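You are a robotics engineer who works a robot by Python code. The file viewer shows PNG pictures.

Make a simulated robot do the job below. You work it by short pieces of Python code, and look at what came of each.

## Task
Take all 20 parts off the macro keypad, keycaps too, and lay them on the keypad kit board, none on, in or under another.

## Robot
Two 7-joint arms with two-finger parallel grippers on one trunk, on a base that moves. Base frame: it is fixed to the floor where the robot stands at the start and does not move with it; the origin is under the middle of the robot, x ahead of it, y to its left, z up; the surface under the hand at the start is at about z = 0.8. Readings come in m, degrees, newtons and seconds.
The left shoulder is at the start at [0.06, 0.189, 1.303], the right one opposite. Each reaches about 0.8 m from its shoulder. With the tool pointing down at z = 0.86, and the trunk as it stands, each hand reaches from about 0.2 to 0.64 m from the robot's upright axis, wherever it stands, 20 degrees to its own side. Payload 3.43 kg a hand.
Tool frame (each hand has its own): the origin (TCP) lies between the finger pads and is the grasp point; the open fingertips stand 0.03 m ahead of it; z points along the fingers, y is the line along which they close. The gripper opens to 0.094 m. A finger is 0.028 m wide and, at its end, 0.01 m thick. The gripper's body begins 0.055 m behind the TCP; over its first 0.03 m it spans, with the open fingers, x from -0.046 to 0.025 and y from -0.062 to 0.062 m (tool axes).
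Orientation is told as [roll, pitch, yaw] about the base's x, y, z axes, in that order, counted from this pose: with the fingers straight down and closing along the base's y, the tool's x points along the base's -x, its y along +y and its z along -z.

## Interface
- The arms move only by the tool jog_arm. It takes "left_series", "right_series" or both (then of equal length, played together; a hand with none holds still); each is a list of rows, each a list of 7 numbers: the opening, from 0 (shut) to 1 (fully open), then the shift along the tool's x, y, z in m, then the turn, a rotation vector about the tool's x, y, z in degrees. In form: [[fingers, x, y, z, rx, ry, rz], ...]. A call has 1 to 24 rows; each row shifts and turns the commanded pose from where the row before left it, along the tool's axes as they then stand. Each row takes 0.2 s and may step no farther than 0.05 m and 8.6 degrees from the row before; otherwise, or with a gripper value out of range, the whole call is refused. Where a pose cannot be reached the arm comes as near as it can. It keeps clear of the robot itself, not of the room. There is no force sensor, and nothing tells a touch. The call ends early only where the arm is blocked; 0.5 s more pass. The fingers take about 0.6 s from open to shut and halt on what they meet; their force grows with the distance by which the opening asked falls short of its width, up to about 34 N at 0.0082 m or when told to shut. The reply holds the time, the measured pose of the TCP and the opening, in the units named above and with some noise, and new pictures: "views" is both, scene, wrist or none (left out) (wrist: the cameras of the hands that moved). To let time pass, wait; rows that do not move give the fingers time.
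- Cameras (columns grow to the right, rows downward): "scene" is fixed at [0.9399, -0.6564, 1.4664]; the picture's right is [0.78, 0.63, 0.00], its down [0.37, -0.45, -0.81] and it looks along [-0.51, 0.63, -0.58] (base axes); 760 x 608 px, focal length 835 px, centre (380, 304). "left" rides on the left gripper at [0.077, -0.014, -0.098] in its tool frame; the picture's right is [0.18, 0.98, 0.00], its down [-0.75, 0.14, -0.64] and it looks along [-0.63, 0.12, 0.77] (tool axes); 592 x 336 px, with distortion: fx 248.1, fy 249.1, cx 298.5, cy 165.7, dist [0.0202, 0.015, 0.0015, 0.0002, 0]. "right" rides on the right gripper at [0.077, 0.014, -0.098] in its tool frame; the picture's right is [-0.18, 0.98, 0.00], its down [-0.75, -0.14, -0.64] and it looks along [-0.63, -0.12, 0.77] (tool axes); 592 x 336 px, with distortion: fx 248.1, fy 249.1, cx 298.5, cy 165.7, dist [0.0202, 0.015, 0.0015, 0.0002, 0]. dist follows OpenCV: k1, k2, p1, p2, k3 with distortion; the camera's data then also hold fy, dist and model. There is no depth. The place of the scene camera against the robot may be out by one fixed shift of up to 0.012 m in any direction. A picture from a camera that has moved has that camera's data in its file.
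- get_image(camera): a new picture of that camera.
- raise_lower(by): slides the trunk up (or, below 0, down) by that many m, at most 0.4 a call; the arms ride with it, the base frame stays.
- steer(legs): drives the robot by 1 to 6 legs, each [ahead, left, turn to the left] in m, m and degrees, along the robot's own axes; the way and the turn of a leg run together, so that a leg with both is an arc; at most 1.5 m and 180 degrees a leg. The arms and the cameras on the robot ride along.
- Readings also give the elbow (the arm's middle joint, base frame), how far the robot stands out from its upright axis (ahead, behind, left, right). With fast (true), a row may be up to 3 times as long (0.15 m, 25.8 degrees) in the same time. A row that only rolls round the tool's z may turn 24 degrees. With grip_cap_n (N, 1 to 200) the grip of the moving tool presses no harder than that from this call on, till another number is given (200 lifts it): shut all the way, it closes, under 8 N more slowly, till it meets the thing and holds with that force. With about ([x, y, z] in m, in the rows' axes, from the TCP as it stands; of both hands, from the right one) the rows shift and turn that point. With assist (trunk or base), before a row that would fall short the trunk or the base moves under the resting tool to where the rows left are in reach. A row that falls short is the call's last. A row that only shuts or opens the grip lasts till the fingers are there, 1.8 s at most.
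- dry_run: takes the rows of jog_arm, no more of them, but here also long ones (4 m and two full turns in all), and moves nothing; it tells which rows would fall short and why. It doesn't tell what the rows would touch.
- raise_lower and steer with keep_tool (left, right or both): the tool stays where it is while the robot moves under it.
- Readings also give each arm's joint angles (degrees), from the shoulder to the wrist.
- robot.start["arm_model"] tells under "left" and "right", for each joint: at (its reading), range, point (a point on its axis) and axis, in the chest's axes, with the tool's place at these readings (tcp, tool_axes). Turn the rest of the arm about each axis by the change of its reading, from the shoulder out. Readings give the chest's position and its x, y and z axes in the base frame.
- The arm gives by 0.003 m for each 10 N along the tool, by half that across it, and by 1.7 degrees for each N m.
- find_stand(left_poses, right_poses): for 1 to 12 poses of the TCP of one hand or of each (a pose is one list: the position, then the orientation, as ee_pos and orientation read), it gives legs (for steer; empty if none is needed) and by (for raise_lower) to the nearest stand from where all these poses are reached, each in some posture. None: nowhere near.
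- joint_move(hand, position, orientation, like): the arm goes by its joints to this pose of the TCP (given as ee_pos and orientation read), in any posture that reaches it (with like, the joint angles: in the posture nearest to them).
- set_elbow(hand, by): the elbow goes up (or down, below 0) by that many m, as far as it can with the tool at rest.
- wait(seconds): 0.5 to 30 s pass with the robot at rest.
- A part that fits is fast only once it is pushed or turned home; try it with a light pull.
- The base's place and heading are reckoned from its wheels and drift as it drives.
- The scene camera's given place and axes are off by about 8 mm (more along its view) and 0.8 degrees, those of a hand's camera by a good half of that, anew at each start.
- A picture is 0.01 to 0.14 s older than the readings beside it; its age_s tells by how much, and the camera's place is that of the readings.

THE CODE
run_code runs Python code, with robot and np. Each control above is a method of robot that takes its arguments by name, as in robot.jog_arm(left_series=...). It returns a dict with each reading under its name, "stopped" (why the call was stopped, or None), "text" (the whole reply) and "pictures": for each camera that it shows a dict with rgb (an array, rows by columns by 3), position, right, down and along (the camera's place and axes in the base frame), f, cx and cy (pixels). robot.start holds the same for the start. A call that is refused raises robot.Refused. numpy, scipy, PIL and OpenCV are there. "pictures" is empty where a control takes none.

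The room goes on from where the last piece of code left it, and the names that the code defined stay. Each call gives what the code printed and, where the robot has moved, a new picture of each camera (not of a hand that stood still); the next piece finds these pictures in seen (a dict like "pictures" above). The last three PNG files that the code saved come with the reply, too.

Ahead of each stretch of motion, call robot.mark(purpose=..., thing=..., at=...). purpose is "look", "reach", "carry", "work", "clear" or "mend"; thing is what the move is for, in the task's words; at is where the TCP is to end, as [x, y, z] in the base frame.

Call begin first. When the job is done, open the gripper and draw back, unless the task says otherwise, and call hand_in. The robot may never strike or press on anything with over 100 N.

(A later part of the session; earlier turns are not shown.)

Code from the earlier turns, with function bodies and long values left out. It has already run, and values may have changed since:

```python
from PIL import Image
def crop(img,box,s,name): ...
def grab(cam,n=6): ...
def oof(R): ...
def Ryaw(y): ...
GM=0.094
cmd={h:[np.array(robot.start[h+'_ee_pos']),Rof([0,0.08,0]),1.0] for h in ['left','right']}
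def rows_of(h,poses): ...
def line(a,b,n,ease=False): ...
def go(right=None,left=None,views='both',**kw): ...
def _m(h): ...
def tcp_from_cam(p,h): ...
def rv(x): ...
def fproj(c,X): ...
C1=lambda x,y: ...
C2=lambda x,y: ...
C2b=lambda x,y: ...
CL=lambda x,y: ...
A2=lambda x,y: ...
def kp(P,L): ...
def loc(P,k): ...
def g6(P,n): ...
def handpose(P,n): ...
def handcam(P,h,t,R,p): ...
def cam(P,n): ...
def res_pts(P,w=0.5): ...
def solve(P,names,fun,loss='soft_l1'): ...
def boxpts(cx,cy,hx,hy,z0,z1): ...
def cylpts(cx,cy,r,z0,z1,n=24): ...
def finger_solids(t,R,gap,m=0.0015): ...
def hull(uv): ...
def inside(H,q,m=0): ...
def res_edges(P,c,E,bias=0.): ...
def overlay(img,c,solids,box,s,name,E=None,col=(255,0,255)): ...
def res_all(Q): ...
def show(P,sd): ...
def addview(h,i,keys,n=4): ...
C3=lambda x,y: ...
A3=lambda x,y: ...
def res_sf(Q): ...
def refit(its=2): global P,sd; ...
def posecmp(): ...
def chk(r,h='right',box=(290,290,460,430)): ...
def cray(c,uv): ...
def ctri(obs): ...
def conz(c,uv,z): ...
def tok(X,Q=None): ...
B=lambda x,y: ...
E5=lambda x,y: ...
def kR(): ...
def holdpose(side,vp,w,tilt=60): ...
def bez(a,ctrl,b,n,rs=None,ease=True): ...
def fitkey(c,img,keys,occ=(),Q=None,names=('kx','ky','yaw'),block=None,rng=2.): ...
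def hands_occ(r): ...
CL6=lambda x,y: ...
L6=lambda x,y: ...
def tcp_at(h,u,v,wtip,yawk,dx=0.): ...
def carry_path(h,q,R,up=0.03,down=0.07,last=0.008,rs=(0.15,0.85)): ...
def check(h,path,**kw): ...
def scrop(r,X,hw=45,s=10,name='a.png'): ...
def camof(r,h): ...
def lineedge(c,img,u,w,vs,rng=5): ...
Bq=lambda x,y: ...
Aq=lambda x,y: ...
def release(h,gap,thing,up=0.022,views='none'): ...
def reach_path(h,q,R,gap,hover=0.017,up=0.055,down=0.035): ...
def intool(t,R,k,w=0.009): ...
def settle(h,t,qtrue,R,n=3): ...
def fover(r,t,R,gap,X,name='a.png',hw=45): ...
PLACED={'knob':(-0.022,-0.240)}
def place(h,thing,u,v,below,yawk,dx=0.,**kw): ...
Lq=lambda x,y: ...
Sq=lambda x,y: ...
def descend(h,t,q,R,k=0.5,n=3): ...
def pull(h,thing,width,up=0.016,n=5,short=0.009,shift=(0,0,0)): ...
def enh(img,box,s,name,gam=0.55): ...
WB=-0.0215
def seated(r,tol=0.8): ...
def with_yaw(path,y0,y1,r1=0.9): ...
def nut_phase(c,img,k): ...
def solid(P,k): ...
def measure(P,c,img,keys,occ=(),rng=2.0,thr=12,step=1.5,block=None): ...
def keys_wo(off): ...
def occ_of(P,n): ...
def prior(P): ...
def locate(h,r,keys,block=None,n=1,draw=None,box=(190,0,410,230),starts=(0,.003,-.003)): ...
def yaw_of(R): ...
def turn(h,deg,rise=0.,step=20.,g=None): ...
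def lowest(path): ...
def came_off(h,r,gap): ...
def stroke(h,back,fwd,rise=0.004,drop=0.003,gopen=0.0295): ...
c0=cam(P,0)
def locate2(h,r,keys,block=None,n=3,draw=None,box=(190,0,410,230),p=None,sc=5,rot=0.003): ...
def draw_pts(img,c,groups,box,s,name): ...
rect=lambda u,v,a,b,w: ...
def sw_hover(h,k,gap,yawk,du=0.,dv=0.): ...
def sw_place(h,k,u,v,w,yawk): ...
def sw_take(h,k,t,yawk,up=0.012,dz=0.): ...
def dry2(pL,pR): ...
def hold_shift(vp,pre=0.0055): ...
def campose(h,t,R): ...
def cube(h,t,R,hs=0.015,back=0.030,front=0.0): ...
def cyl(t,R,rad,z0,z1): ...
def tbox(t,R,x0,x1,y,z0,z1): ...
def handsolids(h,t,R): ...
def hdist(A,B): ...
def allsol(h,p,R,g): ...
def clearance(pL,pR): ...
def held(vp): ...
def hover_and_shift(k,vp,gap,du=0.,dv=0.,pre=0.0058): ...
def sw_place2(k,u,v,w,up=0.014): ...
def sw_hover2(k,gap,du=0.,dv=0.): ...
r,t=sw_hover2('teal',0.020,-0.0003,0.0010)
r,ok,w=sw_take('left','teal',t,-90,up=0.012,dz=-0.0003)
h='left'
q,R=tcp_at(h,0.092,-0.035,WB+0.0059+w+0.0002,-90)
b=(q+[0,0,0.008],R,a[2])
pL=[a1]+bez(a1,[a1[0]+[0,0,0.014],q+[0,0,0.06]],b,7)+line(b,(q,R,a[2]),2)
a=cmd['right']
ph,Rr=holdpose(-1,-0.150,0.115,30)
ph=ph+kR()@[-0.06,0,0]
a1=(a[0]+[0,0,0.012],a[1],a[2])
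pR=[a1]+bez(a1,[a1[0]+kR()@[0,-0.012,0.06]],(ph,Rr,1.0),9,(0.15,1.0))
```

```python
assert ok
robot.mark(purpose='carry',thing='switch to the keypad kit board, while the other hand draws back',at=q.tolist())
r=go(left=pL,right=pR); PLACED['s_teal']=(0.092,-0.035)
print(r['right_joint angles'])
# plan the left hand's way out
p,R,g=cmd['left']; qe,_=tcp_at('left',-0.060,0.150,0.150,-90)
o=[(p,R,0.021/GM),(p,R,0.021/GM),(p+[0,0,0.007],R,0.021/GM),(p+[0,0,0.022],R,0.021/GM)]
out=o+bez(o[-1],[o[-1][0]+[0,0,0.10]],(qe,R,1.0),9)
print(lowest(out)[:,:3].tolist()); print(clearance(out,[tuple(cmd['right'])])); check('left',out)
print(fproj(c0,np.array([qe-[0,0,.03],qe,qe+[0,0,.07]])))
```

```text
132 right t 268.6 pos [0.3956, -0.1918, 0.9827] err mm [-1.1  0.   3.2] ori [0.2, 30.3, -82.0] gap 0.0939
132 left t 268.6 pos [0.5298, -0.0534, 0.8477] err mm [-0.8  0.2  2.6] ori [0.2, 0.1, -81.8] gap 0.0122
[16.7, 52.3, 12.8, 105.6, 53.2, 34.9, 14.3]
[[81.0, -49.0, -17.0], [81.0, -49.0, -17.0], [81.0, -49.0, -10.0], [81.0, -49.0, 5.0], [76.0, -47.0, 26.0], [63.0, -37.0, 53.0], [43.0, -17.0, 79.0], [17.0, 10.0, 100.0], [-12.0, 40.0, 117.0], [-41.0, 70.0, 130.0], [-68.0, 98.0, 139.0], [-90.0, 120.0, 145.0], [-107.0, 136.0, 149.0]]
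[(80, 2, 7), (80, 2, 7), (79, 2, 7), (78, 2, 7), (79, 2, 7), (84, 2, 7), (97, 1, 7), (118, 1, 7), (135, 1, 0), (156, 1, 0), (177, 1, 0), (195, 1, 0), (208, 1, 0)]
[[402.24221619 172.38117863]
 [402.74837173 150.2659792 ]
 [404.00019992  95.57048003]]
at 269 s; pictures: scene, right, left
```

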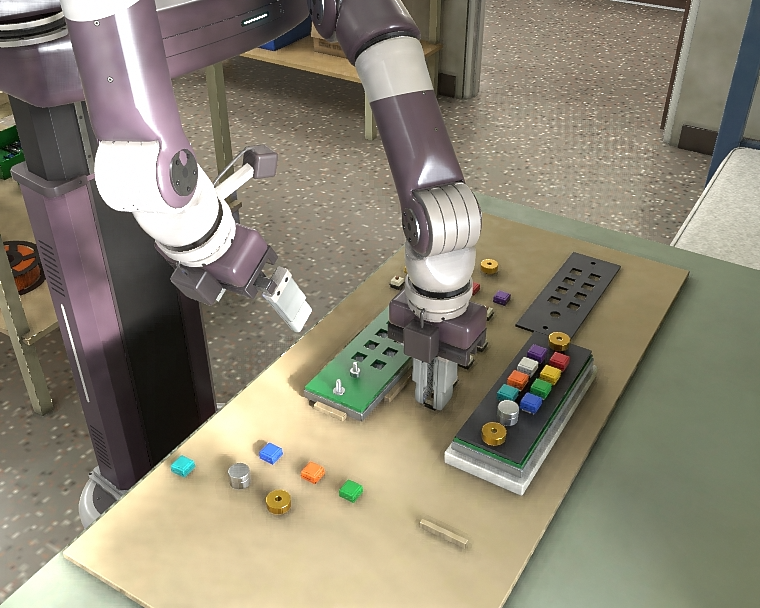

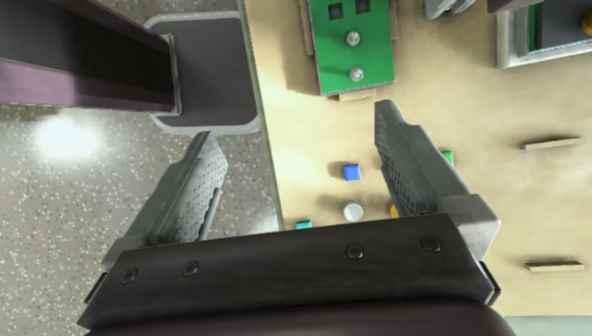

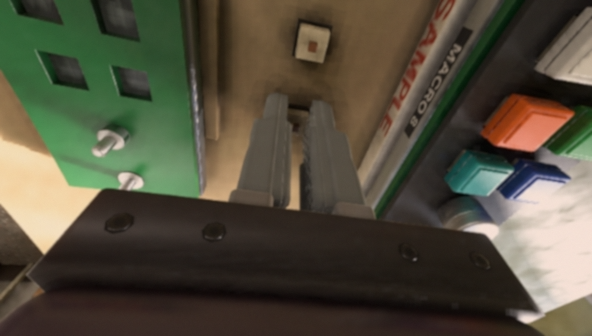

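```python
qe,_=tcp_at('left',0.0,0.100,0.135,-90)
out=o+bez(o[-1],[o[-1][0]+[0,0,0.09]],(qe,R,1.0),7); check('left',out)
robot.mark(purpose='clear',thing='switch',at=qe.tolist())
r=go(left=out)
pf,_=grab('scene',8)
crop(pf['rgb'],(370,230,650,430),5,'a.png'); crop(pf['rgb'],(150,280,470,540),4.5,'b.png')
a_=robot.start['pictures']['scene']['rgb'][320:500,430:610]; b_=pf['rgb'][320:500,430:610]
Image.fromarray(np.hstack([a_,b_])).resize((1440,720),Image.LANCZOS).save('c.png')
```

```text
133 left t 271.5 pos [0.4205, 0.0673, 0.9967] err mm [-0.3 -0.1  1.3] ori [0.6, -0.2, -81.8] gap 0.0942
at 272 s; pictures: scene, left, a.png, b.png, c.png
```

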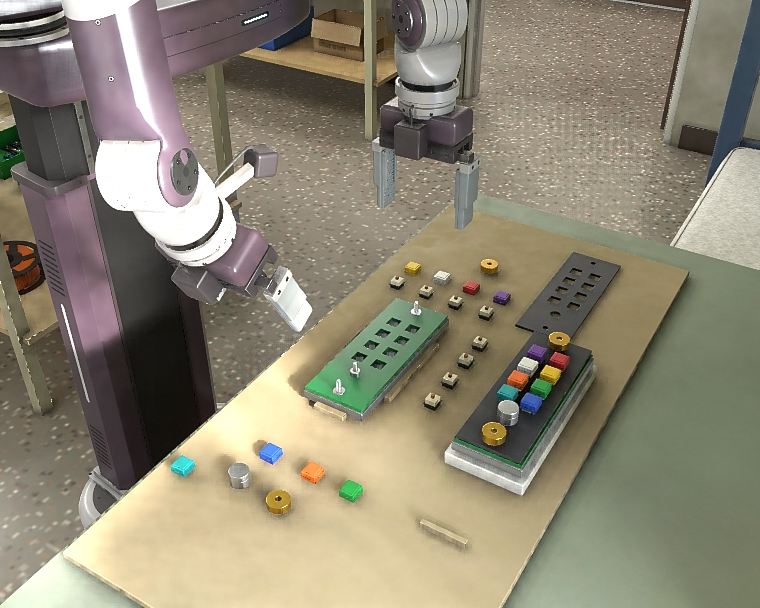

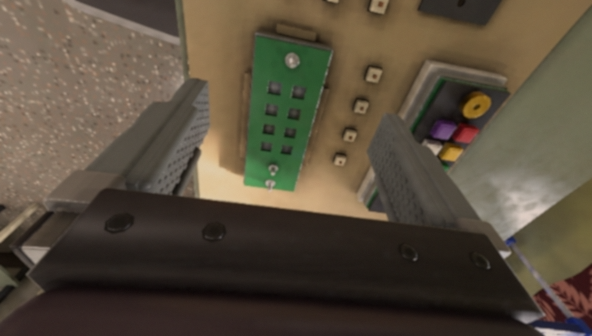

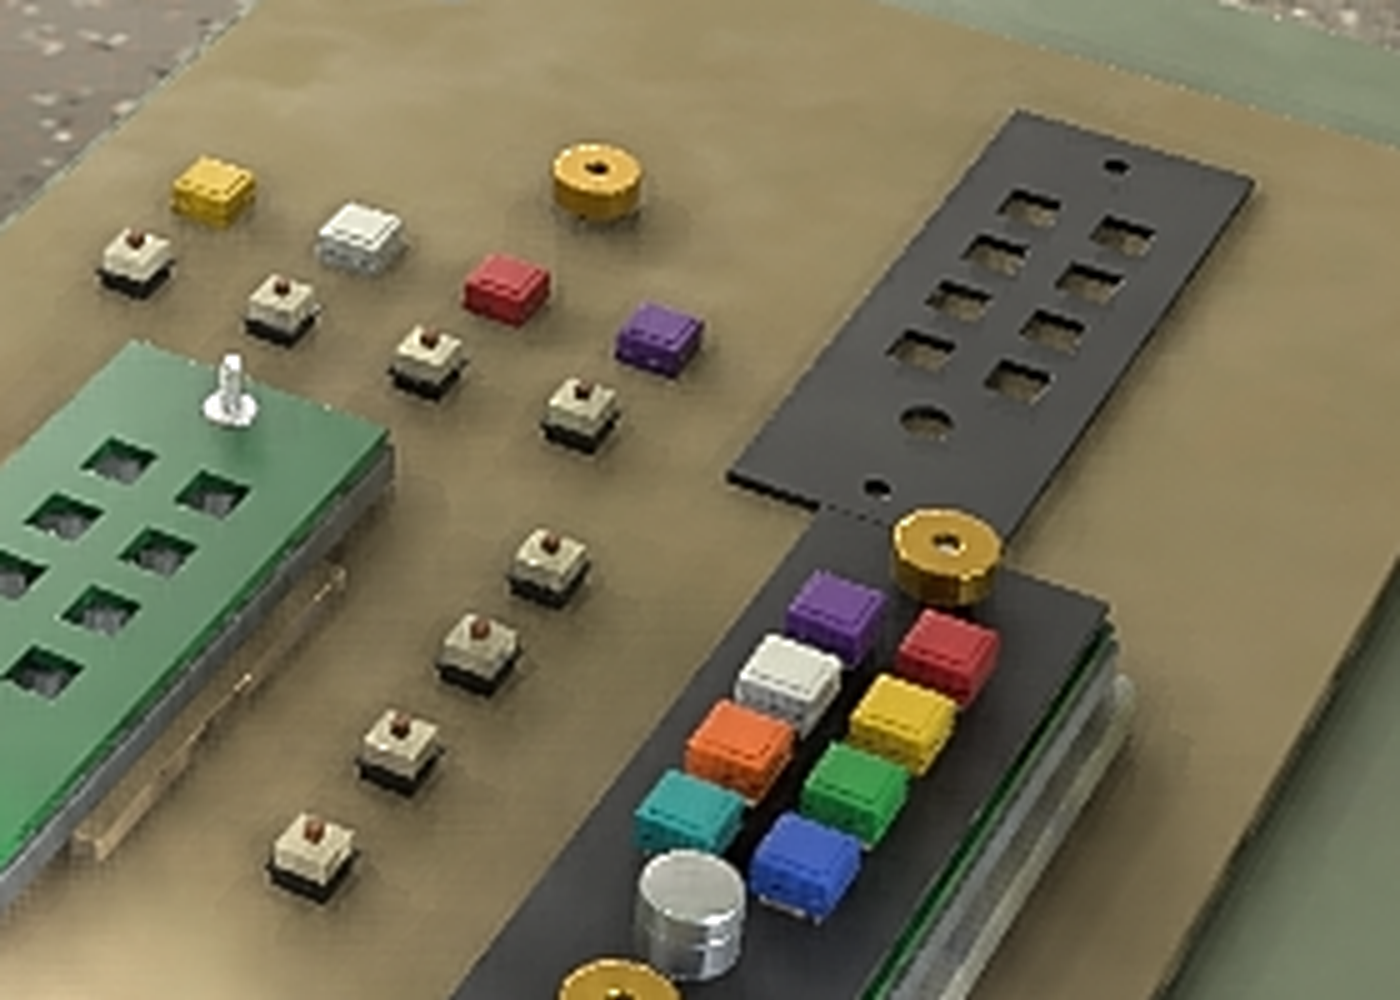

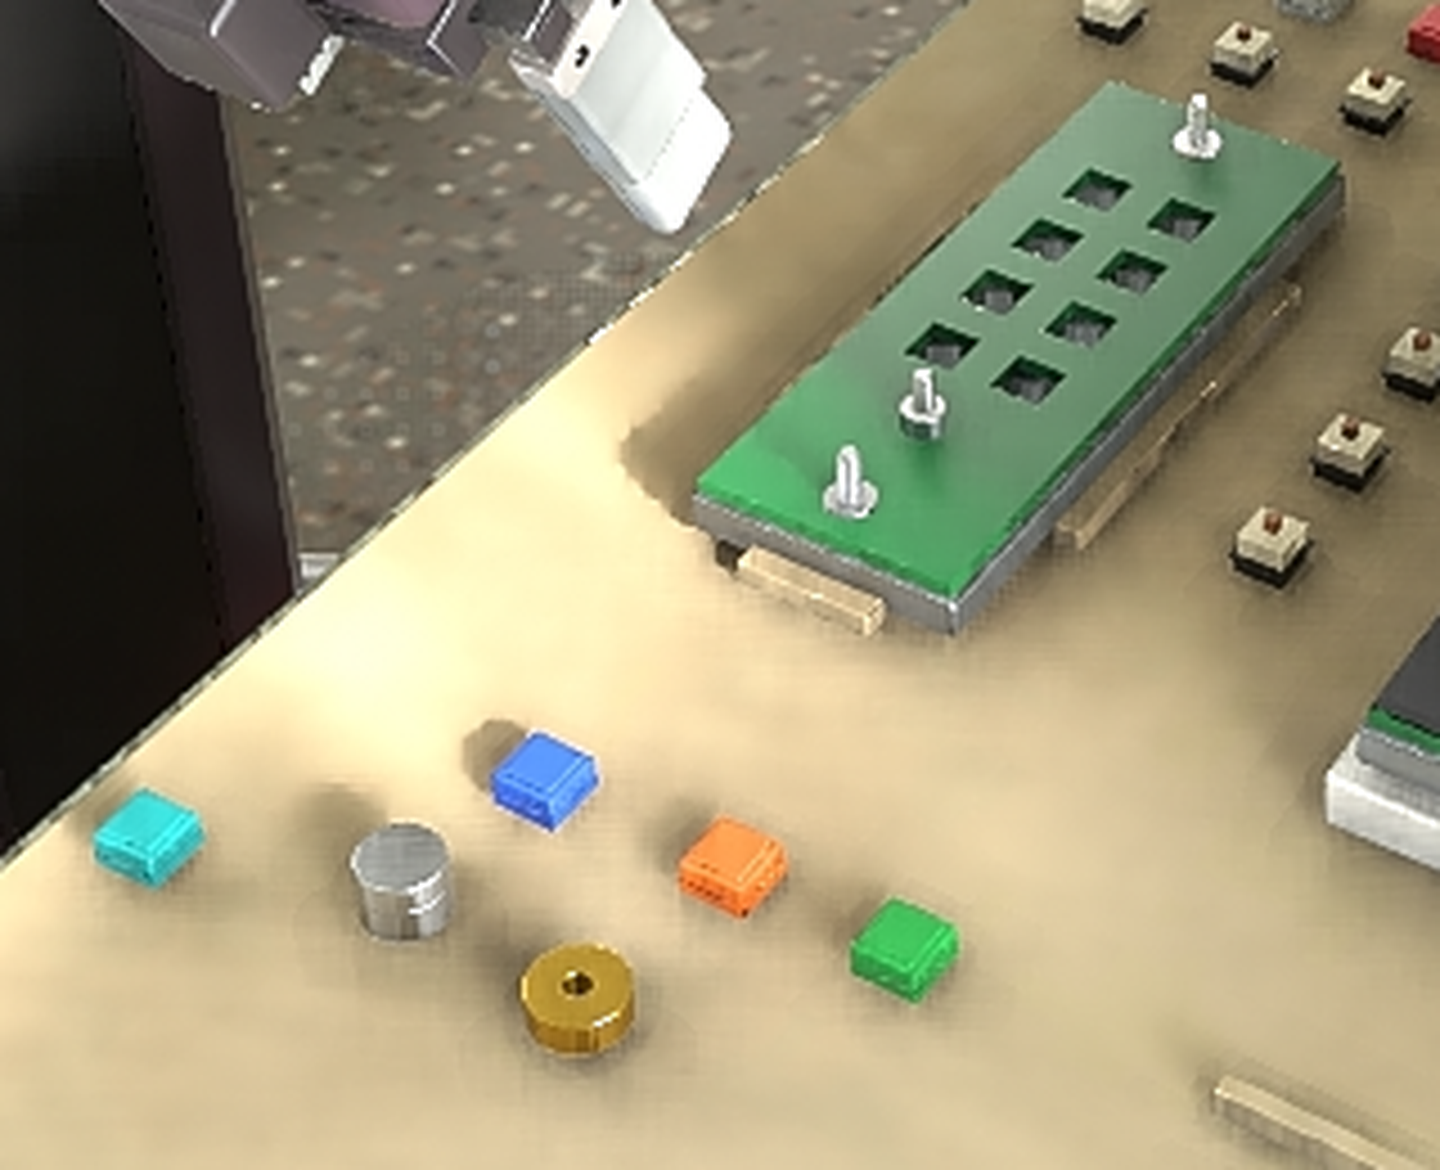

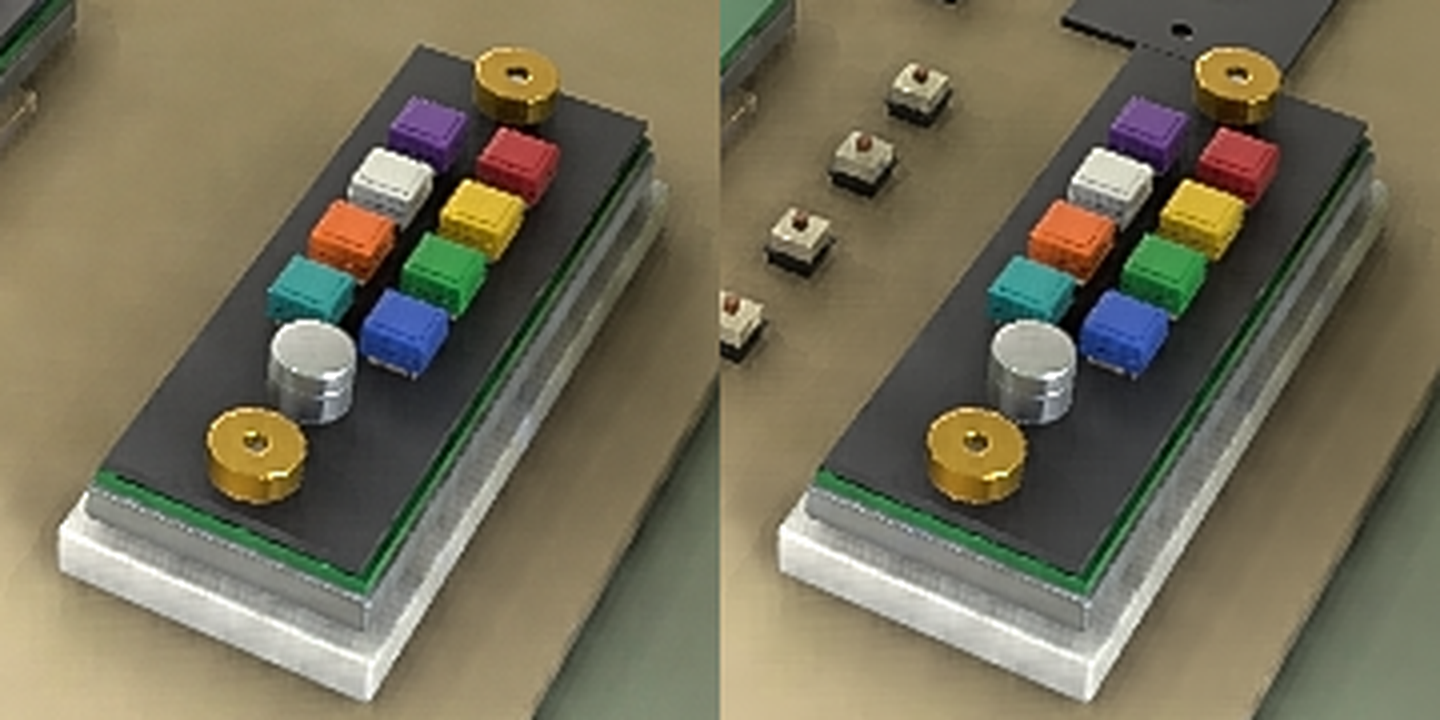

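Request:
hand_in()

```text
Handed in.
```

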